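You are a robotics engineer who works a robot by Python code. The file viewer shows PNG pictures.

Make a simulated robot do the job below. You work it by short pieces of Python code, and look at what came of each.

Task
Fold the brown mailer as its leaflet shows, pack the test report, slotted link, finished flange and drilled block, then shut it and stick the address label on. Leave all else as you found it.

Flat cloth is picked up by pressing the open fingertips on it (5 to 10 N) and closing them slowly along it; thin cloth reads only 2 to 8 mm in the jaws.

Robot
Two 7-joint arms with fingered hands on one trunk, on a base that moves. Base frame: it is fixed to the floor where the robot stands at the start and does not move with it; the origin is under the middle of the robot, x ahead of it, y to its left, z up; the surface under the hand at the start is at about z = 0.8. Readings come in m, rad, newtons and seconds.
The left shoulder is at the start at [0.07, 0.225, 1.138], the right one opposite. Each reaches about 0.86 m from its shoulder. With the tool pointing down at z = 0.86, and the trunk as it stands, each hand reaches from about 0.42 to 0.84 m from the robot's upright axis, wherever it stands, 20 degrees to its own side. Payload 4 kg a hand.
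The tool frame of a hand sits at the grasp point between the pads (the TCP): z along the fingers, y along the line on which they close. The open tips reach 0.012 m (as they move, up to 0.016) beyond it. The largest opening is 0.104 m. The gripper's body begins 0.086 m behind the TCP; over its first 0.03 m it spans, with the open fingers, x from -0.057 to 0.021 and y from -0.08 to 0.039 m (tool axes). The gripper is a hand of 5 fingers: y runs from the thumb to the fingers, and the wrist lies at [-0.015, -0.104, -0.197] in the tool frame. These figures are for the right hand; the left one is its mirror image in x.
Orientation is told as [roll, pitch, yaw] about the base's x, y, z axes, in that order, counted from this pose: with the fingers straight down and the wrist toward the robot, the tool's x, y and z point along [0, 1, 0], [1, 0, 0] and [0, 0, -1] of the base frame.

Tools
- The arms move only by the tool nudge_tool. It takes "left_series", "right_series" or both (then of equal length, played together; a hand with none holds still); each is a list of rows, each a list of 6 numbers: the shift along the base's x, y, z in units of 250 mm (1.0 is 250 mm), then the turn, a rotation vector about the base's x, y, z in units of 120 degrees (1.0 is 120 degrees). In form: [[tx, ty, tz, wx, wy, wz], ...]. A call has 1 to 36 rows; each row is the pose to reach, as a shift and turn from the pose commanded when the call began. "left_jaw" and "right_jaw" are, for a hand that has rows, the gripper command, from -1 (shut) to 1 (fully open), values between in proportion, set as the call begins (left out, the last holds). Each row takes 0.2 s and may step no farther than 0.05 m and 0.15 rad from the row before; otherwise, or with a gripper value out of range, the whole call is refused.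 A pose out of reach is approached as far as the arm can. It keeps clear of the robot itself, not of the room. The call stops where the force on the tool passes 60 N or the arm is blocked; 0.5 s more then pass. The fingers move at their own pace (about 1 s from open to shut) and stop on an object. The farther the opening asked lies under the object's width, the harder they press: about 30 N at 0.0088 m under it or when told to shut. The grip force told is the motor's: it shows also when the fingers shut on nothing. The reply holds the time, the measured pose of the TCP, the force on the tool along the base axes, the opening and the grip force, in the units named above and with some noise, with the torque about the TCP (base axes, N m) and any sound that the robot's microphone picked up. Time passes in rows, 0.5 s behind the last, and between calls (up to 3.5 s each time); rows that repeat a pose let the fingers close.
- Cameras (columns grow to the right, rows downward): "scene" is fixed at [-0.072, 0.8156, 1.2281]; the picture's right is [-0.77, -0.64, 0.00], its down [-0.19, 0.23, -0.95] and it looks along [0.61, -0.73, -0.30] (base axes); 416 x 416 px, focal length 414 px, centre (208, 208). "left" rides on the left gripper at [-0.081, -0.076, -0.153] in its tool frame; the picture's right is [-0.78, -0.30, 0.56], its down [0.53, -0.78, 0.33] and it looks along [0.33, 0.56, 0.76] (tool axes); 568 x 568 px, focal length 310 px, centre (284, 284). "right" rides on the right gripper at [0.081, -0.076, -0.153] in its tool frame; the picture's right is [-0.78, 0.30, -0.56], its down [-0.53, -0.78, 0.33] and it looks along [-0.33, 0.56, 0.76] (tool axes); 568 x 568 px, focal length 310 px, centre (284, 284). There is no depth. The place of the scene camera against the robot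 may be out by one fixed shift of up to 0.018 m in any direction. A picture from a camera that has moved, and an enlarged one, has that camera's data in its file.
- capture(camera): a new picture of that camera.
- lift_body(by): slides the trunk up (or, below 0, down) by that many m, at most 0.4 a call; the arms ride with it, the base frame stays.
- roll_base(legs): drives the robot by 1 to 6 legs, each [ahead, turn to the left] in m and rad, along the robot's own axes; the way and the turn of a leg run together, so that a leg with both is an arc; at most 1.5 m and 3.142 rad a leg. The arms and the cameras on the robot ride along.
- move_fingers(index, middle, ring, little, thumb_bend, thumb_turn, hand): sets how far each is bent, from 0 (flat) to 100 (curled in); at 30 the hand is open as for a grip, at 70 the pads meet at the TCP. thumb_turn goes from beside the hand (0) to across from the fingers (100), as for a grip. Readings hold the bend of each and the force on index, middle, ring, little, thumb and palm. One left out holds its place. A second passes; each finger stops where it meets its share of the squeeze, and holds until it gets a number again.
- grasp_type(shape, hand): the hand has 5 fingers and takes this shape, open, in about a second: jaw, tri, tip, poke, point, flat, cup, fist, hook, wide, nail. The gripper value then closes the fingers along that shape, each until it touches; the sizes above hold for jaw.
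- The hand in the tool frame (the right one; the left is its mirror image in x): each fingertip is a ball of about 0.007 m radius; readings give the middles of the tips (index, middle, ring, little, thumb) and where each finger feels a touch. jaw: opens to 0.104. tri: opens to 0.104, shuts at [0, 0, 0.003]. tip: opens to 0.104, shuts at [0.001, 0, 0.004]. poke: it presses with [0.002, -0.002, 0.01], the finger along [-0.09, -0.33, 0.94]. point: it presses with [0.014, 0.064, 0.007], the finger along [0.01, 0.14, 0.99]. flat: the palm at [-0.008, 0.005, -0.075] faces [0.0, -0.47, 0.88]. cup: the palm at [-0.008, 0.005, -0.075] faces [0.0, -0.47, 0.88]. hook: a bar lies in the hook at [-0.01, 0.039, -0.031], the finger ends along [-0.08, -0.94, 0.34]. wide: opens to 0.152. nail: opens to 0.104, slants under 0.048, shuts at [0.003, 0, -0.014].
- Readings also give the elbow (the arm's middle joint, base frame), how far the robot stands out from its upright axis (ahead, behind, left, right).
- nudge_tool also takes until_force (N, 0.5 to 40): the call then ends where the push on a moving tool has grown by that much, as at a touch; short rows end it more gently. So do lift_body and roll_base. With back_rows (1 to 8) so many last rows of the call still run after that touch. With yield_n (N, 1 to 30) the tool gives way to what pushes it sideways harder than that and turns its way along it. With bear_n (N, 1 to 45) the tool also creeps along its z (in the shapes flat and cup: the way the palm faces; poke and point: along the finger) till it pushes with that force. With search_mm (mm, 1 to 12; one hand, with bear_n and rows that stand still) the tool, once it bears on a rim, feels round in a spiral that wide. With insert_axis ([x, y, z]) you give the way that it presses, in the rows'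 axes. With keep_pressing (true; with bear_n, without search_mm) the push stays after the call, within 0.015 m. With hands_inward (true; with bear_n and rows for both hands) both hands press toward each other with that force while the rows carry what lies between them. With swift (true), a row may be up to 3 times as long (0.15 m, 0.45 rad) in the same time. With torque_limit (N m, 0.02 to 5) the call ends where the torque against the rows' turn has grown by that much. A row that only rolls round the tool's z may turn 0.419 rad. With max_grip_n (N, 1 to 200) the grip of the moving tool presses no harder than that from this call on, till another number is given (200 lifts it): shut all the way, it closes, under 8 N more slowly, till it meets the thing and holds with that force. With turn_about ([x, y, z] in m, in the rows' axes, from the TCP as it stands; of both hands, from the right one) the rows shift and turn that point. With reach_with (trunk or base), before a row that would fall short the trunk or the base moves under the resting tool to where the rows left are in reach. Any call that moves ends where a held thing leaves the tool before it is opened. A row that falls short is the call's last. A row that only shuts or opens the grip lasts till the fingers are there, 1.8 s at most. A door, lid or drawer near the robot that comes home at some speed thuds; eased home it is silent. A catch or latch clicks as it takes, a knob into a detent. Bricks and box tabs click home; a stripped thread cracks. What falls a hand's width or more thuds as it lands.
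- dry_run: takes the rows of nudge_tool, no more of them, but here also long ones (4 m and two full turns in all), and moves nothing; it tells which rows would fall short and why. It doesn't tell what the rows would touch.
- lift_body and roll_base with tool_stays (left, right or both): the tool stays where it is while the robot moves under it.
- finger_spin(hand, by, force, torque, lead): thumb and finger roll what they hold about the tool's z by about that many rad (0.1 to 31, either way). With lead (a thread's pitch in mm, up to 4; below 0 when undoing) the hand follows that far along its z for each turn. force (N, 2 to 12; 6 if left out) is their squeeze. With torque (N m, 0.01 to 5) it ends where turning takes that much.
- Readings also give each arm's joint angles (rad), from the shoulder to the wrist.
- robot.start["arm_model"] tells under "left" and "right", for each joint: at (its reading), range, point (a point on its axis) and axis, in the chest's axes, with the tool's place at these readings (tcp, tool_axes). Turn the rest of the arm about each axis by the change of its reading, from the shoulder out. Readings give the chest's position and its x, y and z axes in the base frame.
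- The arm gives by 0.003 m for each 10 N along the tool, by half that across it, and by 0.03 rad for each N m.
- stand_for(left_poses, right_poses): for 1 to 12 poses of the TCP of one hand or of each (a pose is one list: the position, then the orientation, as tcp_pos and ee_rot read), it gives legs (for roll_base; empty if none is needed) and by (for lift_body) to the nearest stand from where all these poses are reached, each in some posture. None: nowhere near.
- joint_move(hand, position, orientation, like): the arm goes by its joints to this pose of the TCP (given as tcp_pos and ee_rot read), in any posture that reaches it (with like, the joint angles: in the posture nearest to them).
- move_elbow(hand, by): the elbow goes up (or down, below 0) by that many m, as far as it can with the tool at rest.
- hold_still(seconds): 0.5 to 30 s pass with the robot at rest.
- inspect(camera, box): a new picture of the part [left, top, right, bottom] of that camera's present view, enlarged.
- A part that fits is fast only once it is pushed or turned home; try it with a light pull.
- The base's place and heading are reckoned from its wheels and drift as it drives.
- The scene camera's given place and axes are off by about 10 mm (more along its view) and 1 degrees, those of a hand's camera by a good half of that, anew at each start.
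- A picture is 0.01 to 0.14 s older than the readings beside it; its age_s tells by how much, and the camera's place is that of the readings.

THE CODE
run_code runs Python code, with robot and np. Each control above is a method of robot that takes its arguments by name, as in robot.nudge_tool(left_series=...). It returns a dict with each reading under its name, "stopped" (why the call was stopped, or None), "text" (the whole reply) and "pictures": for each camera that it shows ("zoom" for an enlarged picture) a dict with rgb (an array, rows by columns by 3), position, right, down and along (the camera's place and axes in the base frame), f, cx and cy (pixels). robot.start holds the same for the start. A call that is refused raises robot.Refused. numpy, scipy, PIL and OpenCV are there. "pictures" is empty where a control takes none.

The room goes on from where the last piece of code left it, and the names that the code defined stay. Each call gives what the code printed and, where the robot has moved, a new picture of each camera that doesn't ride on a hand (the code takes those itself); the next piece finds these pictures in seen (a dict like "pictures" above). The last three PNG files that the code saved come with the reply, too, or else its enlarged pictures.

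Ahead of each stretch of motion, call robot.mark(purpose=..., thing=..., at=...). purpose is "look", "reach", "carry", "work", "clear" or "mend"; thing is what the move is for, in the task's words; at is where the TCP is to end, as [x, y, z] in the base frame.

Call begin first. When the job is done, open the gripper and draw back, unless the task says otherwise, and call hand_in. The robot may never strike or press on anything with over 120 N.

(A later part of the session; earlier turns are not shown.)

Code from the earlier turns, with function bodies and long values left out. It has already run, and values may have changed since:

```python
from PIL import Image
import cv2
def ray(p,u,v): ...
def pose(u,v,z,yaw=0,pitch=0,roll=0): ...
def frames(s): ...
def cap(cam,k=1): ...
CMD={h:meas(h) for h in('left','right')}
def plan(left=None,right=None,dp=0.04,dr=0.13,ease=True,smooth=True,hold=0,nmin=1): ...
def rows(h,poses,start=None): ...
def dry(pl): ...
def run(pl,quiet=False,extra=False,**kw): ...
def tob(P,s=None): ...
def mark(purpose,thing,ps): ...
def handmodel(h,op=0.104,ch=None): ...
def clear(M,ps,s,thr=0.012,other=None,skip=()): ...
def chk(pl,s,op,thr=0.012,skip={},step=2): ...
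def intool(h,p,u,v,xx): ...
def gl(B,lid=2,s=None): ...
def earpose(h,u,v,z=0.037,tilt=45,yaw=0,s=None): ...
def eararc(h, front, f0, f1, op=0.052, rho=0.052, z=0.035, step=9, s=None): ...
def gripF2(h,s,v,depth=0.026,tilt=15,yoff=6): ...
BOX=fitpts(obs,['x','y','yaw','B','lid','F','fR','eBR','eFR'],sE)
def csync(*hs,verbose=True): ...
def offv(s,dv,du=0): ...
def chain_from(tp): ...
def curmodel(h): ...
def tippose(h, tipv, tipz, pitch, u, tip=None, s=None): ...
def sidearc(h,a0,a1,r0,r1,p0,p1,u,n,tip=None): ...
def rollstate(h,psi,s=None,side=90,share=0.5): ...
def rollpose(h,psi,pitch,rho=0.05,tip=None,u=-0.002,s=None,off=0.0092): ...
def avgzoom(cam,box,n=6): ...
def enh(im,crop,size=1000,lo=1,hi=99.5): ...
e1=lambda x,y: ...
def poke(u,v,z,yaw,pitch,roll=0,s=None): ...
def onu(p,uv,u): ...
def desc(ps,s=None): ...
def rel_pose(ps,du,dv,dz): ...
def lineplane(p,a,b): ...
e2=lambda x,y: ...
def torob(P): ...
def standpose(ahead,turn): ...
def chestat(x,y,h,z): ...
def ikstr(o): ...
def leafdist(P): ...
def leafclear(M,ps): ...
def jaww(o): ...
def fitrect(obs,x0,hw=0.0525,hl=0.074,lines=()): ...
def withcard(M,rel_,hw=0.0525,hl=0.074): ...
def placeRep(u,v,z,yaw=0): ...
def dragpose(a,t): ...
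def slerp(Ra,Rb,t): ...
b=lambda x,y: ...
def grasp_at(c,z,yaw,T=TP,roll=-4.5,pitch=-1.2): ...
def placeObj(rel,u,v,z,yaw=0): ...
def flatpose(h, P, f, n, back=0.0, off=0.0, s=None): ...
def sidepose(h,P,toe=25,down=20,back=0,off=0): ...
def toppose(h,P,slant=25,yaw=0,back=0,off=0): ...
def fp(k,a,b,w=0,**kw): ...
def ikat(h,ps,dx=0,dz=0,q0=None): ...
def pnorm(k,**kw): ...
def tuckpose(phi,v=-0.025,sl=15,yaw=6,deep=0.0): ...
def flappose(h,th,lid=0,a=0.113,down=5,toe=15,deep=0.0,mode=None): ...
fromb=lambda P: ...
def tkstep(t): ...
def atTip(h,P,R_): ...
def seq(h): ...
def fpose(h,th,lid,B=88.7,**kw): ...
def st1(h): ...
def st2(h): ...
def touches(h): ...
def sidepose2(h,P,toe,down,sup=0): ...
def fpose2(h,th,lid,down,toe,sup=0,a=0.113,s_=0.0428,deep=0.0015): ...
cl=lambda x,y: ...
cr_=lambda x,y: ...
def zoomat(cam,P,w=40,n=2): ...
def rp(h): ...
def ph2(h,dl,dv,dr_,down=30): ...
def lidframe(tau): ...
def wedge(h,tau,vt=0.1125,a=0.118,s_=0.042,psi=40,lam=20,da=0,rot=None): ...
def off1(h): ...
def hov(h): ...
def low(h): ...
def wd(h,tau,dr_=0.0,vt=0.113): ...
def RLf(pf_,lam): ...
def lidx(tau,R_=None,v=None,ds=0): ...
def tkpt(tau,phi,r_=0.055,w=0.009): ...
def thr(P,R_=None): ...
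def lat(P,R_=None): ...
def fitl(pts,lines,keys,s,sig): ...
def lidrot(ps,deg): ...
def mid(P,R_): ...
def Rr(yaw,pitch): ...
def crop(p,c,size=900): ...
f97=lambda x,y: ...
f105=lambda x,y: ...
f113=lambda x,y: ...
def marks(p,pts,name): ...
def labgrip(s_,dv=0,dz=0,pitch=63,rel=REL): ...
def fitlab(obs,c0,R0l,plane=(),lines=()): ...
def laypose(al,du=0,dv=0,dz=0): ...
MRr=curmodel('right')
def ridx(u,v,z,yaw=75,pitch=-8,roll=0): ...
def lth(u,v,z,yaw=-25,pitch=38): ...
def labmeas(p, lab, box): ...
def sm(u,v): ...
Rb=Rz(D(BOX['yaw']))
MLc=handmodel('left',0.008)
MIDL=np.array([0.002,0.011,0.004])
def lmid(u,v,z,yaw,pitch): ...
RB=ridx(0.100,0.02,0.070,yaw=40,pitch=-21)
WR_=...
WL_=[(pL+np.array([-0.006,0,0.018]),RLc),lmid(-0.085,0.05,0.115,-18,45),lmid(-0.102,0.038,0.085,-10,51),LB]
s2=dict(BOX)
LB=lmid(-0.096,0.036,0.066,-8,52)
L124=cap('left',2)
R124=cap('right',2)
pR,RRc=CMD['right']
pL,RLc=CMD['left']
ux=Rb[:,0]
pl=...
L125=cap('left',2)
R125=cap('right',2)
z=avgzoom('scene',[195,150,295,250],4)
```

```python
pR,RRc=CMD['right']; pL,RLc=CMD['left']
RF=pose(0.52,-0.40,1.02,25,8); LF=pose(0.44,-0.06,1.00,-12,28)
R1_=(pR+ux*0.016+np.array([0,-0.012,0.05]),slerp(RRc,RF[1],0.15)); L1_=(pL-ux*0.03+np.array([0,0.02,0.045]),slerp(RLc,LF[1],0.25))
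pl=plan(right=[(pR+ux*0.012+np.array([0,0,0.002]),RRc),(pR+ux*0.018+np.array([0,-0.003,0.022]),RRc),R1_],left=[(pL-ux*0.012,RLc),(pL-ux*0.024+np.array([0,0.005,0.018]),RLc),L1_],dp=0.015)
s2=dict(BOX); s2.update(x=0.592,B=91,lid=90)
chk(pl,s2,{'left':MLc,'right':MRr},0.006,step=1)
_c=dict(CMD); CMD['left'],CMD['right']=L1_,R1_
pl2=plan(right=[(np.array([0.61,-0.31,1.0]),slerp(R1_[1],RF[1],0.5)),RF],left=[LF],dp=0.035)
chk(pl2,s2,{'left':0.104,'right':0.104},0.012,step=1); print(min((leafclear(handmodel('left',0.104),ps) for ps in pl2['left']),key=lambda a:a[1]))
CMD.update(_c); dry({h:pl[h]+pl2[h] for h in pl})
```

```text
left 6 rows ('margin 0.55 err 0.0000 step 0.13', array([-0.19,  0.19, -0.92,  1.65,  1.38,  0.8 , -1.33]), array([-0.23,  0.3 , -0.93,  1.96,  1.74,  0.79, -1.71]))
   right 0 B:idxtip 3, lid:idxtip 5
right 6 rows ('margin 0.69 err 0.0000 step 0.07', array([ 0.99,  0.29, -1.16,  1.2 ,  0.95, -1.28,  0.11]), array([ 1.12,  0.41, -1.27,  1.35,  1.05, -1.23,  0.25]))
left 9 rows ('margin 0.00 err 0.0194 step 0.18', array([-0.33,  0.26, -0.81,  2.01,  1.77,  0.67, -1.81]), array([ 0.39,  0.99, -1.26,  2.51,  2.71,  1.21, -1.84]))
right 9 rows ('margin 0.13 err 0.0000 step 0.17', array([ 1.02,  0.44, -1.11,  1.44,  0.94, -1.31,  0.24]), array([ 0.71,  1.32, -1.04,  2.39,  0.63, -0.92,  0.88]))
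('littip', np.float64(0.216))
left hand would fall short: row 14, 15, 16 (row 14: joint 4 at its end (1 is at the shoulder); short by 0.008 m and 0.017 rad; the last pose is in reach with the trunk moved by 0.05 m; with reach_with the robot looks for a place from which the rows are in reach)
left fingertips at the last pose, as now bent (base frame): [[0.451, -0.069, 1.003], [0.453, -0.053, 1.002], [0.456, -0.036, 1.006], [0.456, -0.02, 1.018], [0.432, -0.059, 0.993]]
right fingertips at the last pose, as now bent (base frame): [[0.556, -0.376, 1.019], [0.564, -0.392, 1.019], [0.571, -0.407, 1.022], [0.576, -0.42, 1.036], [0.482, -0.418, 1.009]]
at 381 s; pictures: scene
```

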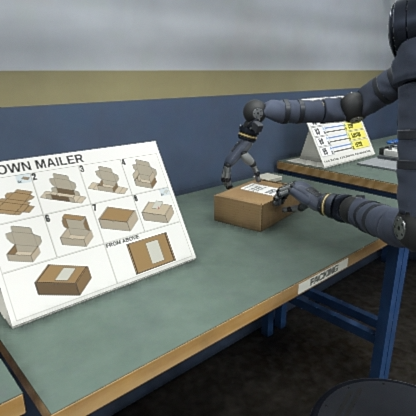

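```python
RF=pose(0.55,-0.42,1.01,28,8); LF=pose(0.49,-0.03,0.98,-14,42)
_c=dict(CMD); CMD['left'],CMD['right']=L1_,R1_
pl2=plan(right=[(np.array([0.625,-0.31,0.995]),slerp(R1_[1],RF[1],0.5)),RF],left=[LF],dp=0.035)
chk(pl2,s2,{'left':0.104,'right':0.104},0.012,step=1); print(min((leafclear(handmodel('left',0.104),ps) for ps in pl2['left']),key=lambda a:a[1]))
CMD.update(_c); d_=robot.dry_run(**{h+'_series':rows(h,pl[h]+pl2[h]) for h in pl})['text']; print(d_)
assert 'every row is in reach' in d_
mark('clear','mailer',RF)
r=run(pl,quiet=True); r=run(pl2,left_jaw=1,right_jaw=1)
L126=cap('left',2); R126=cap('right',2)
Image.fromarray(L126['rgb'].astype(np.uint8)).save('a.png'); Image.fromarray(R126['rgb'].astype(np.uint8)).save('b.png')
z=avgzoom('scene',[200,145,315,260],6); enh(z['rgb'],(0,0,z['rgb'].shape[1],z['rgb'].shape[0]),1000).save('c.png')
```

```text
left 9 rows ('margin 0.20 err 0.0000 step 0.12', array([-0.32,  0.26, -0.81,  2.  ,  1.74,  0.66, -1.77]), array([ 0.18,  1.04, -1.08,  2.31,  2.29,  0.84, -1.53]))
right 9 rows ('margin 0.26 err 0.0000 step 0.16', array([ 1.01,  0.44, -1.11,  1.44,  0.94, -1.31,  0.24]), array([ 0.69,  1.32, -1.  ,  2.25,  0.77, -0.79,  0.69]))
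('littip', np.float64(0.166))
every row is in reach
left fingertips at the last pose, as now bent (base frame): [[0.5, -0.039, 0.985], [0.503, -0.023, 0.985], [0.505, -0.006, 0.988], [0.503, 0.011, 0.999], [0.484, -0.029, 0.971]]
right fingertips at the last pose, as now bent (base frame): [[0.585, -0.394, 1.009], [0.593, -0.409, 1.009], [0.601, -0.425, 1.012], [0.607, -0.437, 1.026], [0.513, -0.44, 0.999]]
  >> ["left joints allow a turn about the tool's z of: [1.222, -0.698]", "right joints allow a turn about the tool's z of: [2.094, -1.047]"]
  err left [ 1.7 -0.7  0.3] 0.4
  err right [ 0.1 -0.3 -3.8] 0.7
t 384.9 stopped: None
  left p [ 0.4917 -0.0307  0.9803] rpy [  0.4 -42.2 -14.2] F [0.1, 0.3, 0.3] T [-0.01, -0.06, -0.02] op 0.1024 g 0.0 ff [0.0, 0.0, 0.0, 0.0, 0.0, 0.1]
  right p [ 0.5501 -0.4203  1.0062] rpy [ 0.  -7.4 28.3] F [0.2, -0.8, 0.3] T [0.0, 0.01, 0.0] op 0.0972 g 0.1 ff [0.0, 0.1, 0.1, 0.0, 0.0, 0.0]
   left joints allow a turn about the tool's z of : [0.873, -1.396]
   right joints allow a turn about the tool's z of : [1.222, -3.665]
  >> ["left joints allow a turn about the tool's z of: [0.873, -1.396]", "right joints allow a turn about the tool's z of: [1.222, -3.665]"]
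at 391 s; pictures: scene, a.png, b.png, c.png
```

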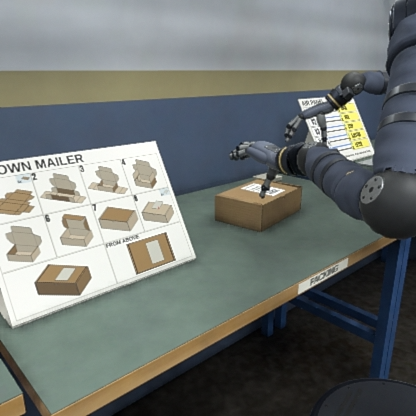

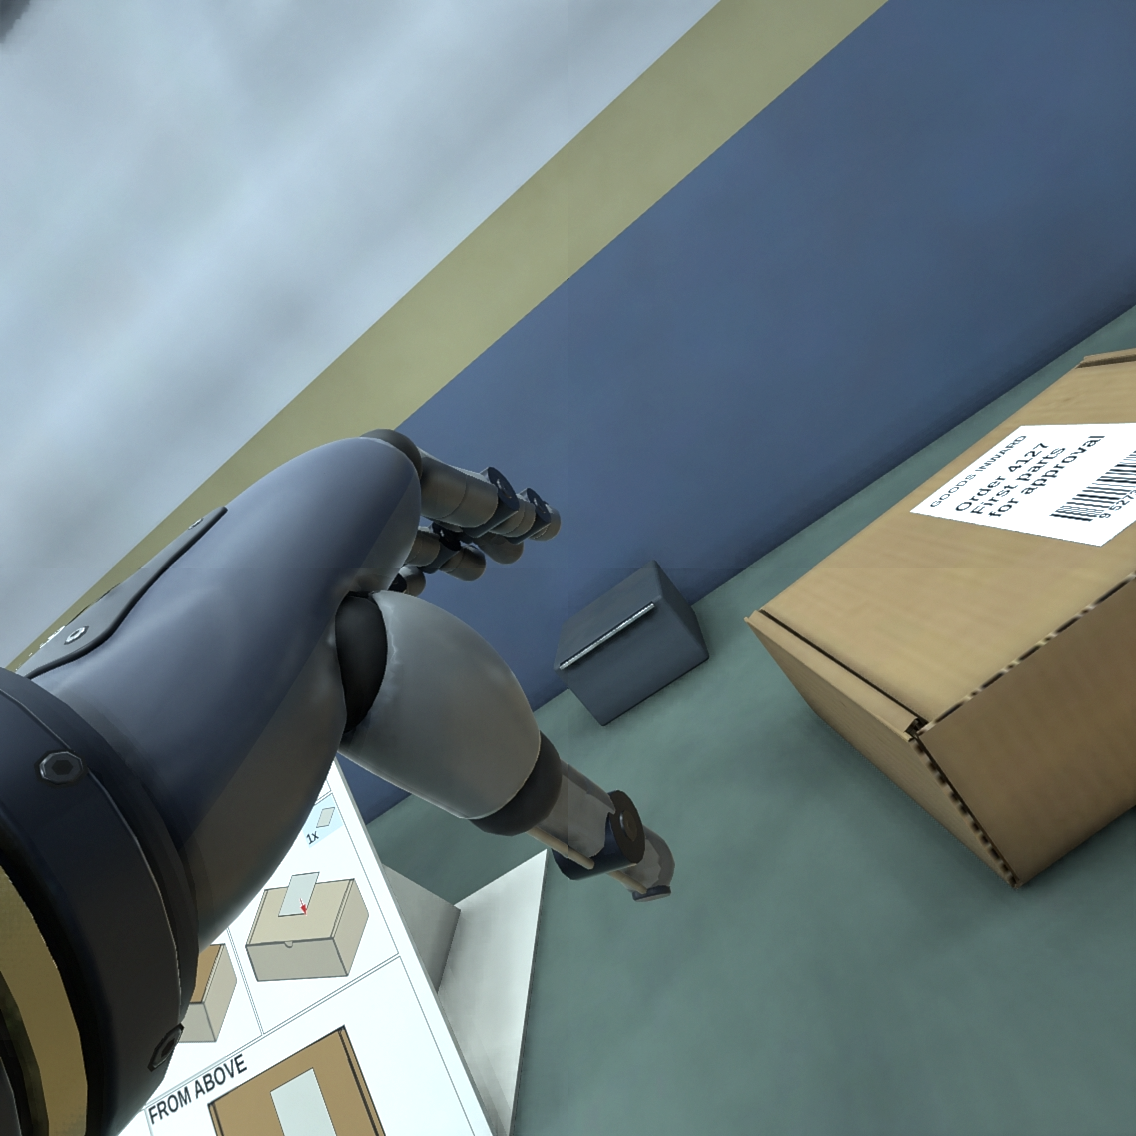

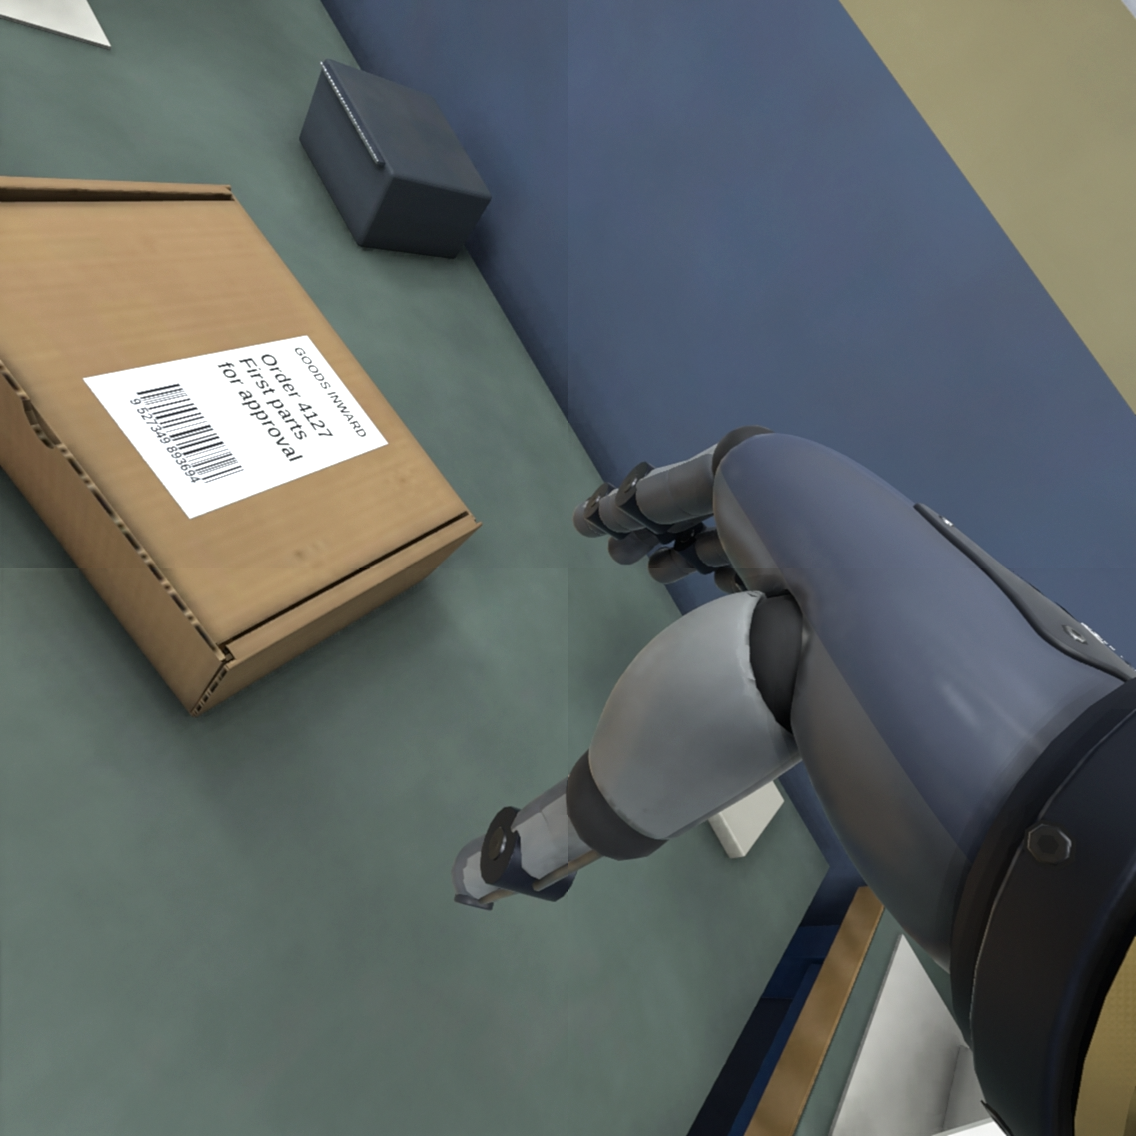

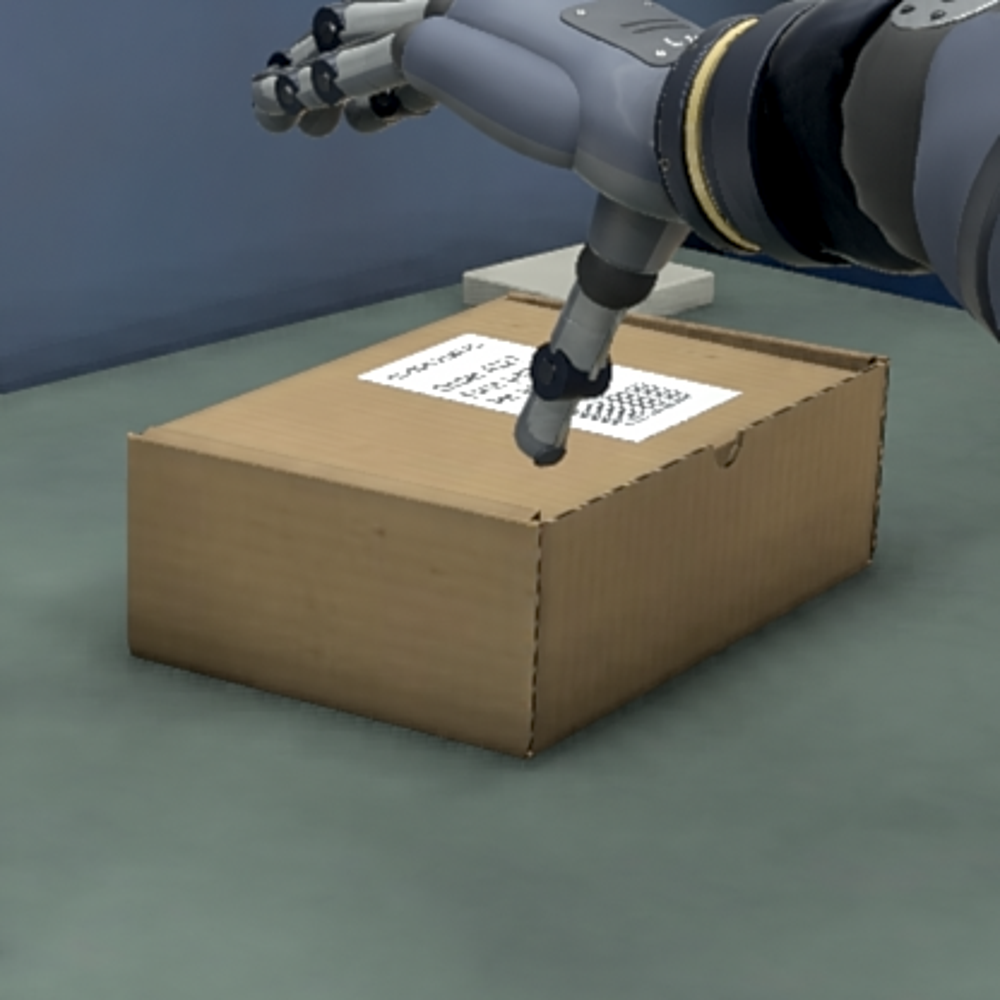

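```python
R127=cap('right',2); L127=cap('left',2)
s=dict(BOX); s.update(x=0.592,B=90.5,lid=90.5,z=0.802)
s=fitl([(R127,('sR',0.0801,-0.2013),(483,524)),(R127,('sR',-0.0801,-0.2013),(228,664)),(R127,('sR',-0.0801,-0.122),(195,715)),(R127,('sL',0.0801,0.2013),(230,186)),(R127,('lid',0.3115,-0.1127),(222,645)),(R127,('lid',0.157,-0.1127),(468,511)),(R127,('lid',0.157,0.1127),(235,199))],[],['x','y','yaw','lid','z','B'],s,dict(x=.006,y=.006,yaw=2,lid=4,z=0.002,B=4))
Fr=frames(s); Rl_,tl=Fr['lid']; n_=Rl_[:,2]; q0=tl-0.002*n_
cs=[]
for uv in((83,378),(190,518),(388,443),(307,335)):
    d=ray(R127,*uv); cs.append(tob(R127['position']+d*((q0-R127['position'])@n_)/(d@n_),s))
cs=np.array(cs); d=cs[2]+cs[3]-cs[0]-cs[1]; print(cs.round(4),cs.mean(0).round(4),np.degrees(np.arctan2(d[1],d[0])).round(1))
print('change since last picture',np.abs(R127['rgb'].astype(float)-R126['rgb'])[170:720,0:490].mean())
a=robot.start['pictures']['scene']['rgb']; b=cap('scene')['rgb']
Image.fromarray(np.concatenate([a,b],1).astype(np.uint8)).resize((1664,832),Image.BICUBIC).save('a.png')
Image.fromarray(R127['rgb'].astype(np.uint8)).crop((0,150,560,750)).resize((1120,1200),Image.BICUBIC).save('b.png')
```

```text
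{'x': 0.5905, 'y': -0.2224, 'yaw': 3.3, 'lid': 89.4, 'z': 0.8023, 'B': 91.0} res mm [-0.5 -2.4  0.7  0.3 -0.5  0.8  0.3  0.  -0.4 -0.1  0.3 -0.5  0.1  1. ]
[[-0.0566  0.0163  0.0814]
 [-0.0566 -0.0584  0.0814]
 [ 0.0572 -0.0577  0.0823]
 [ 0.0576  0.0176  0.0823]] [ 0.0004 -0.0206  0.0819] 0.5
change since last picture 12.560717377860234
at 397 s; pictures: a.png, b.png
```

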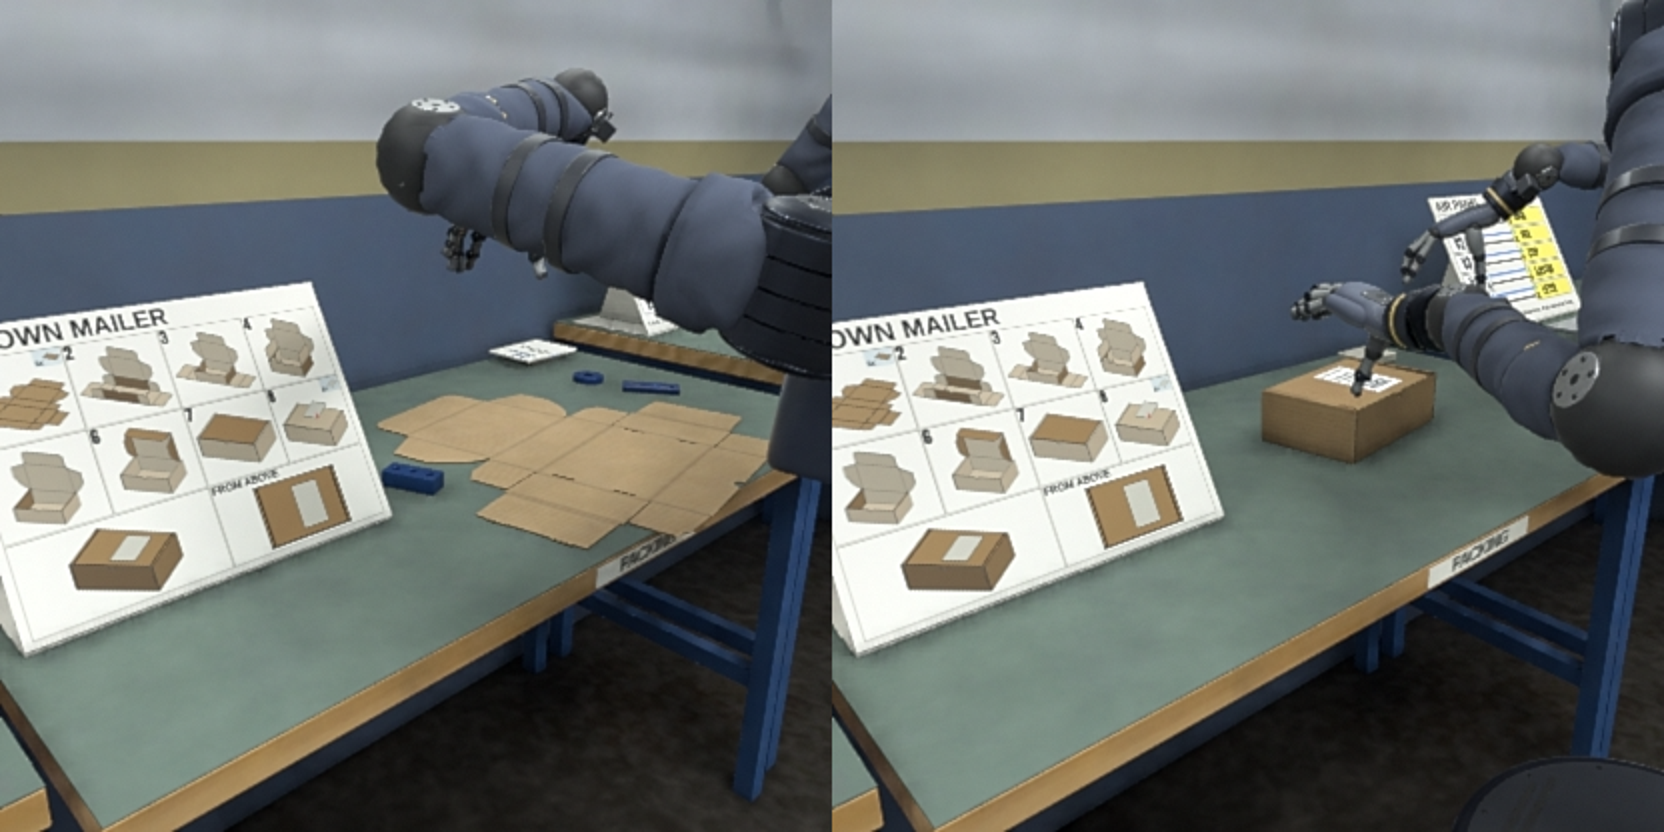

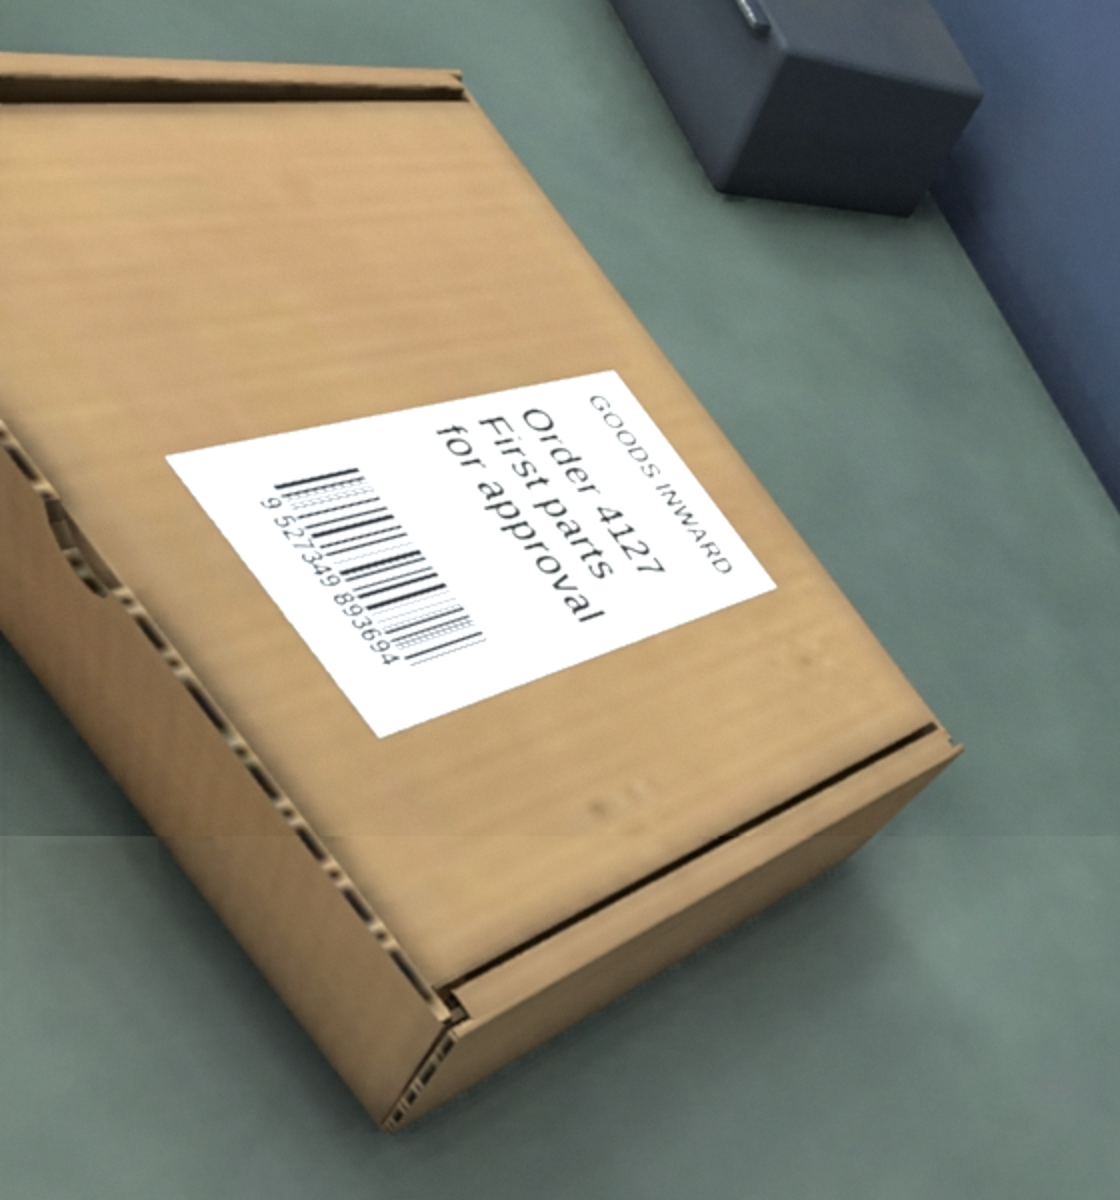

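```python
R128=cap('right',2); L128=cap('left',2)
def shift(a,b,c):
    g=lambda p:cv2.cvtColor(p['rgb'][c[1]:c[3],c[0]:c[2]].astype(np.uint8),cv2.COLOR_RGB2GRAY).astype(np.float32)
    w=cv2.createHanningWindow((c[2]-c[0],c[3]-c[1]),cv2.CV_32F); return np.round(cv2.phaseCorrelate(g(a),g(b),w)[0],2)
for n,c in(('label front',(100,370,260,530)),('dispenser',(290,50,500,260)),('corner',(160,600,290,730))): print(n,shift(R126,R127,c),shift(R126,R128,c))
for n,c in(('label',(1000,420,1136,556)),('corner',(860,660,1000,800))): print(n,shift(L126,L127,c),shift(L126,L128,c))
a=np.concatenate([L126['rgb'][560:900,736:1136],L128['rgb'][560:900,736:1136]],1).astype(np.uint8); Image.fromarray(a).resize((1600,680),Image.BICUBIC).save('a.png')
```

```text
label front [-0.   -0.01] [-0.07  0.03]
dispenser [-0.11 -0.11] [-0.1  -0.14]
corner [0.57 0.55] [0.76 0.55]
label [0.07 0.01] [0.02 0.05]
corner [ 0.1  -0.09] [ 0.1  -0.07]
at 402 s; pictures: a.png
```

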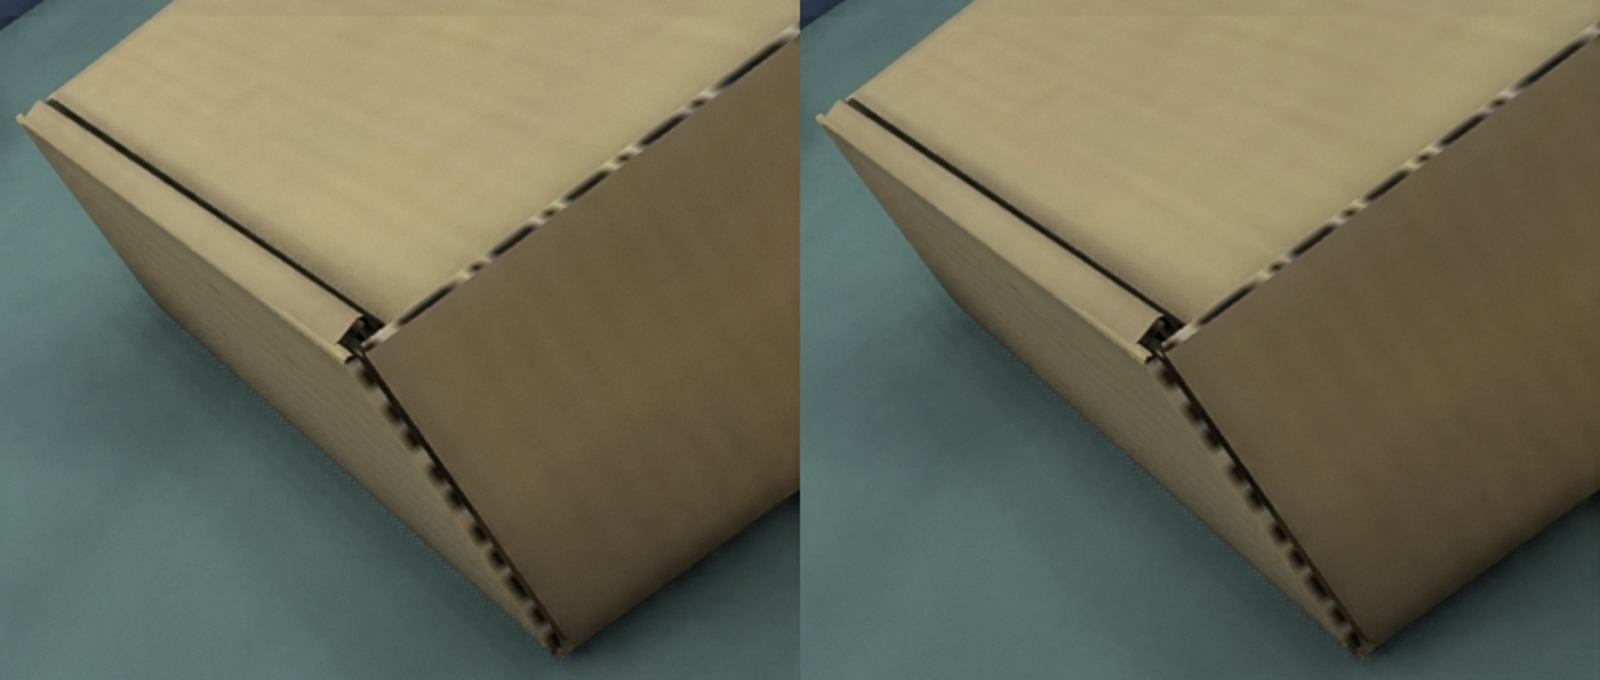

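Request:
hand_in()

```text
Handed in.
```

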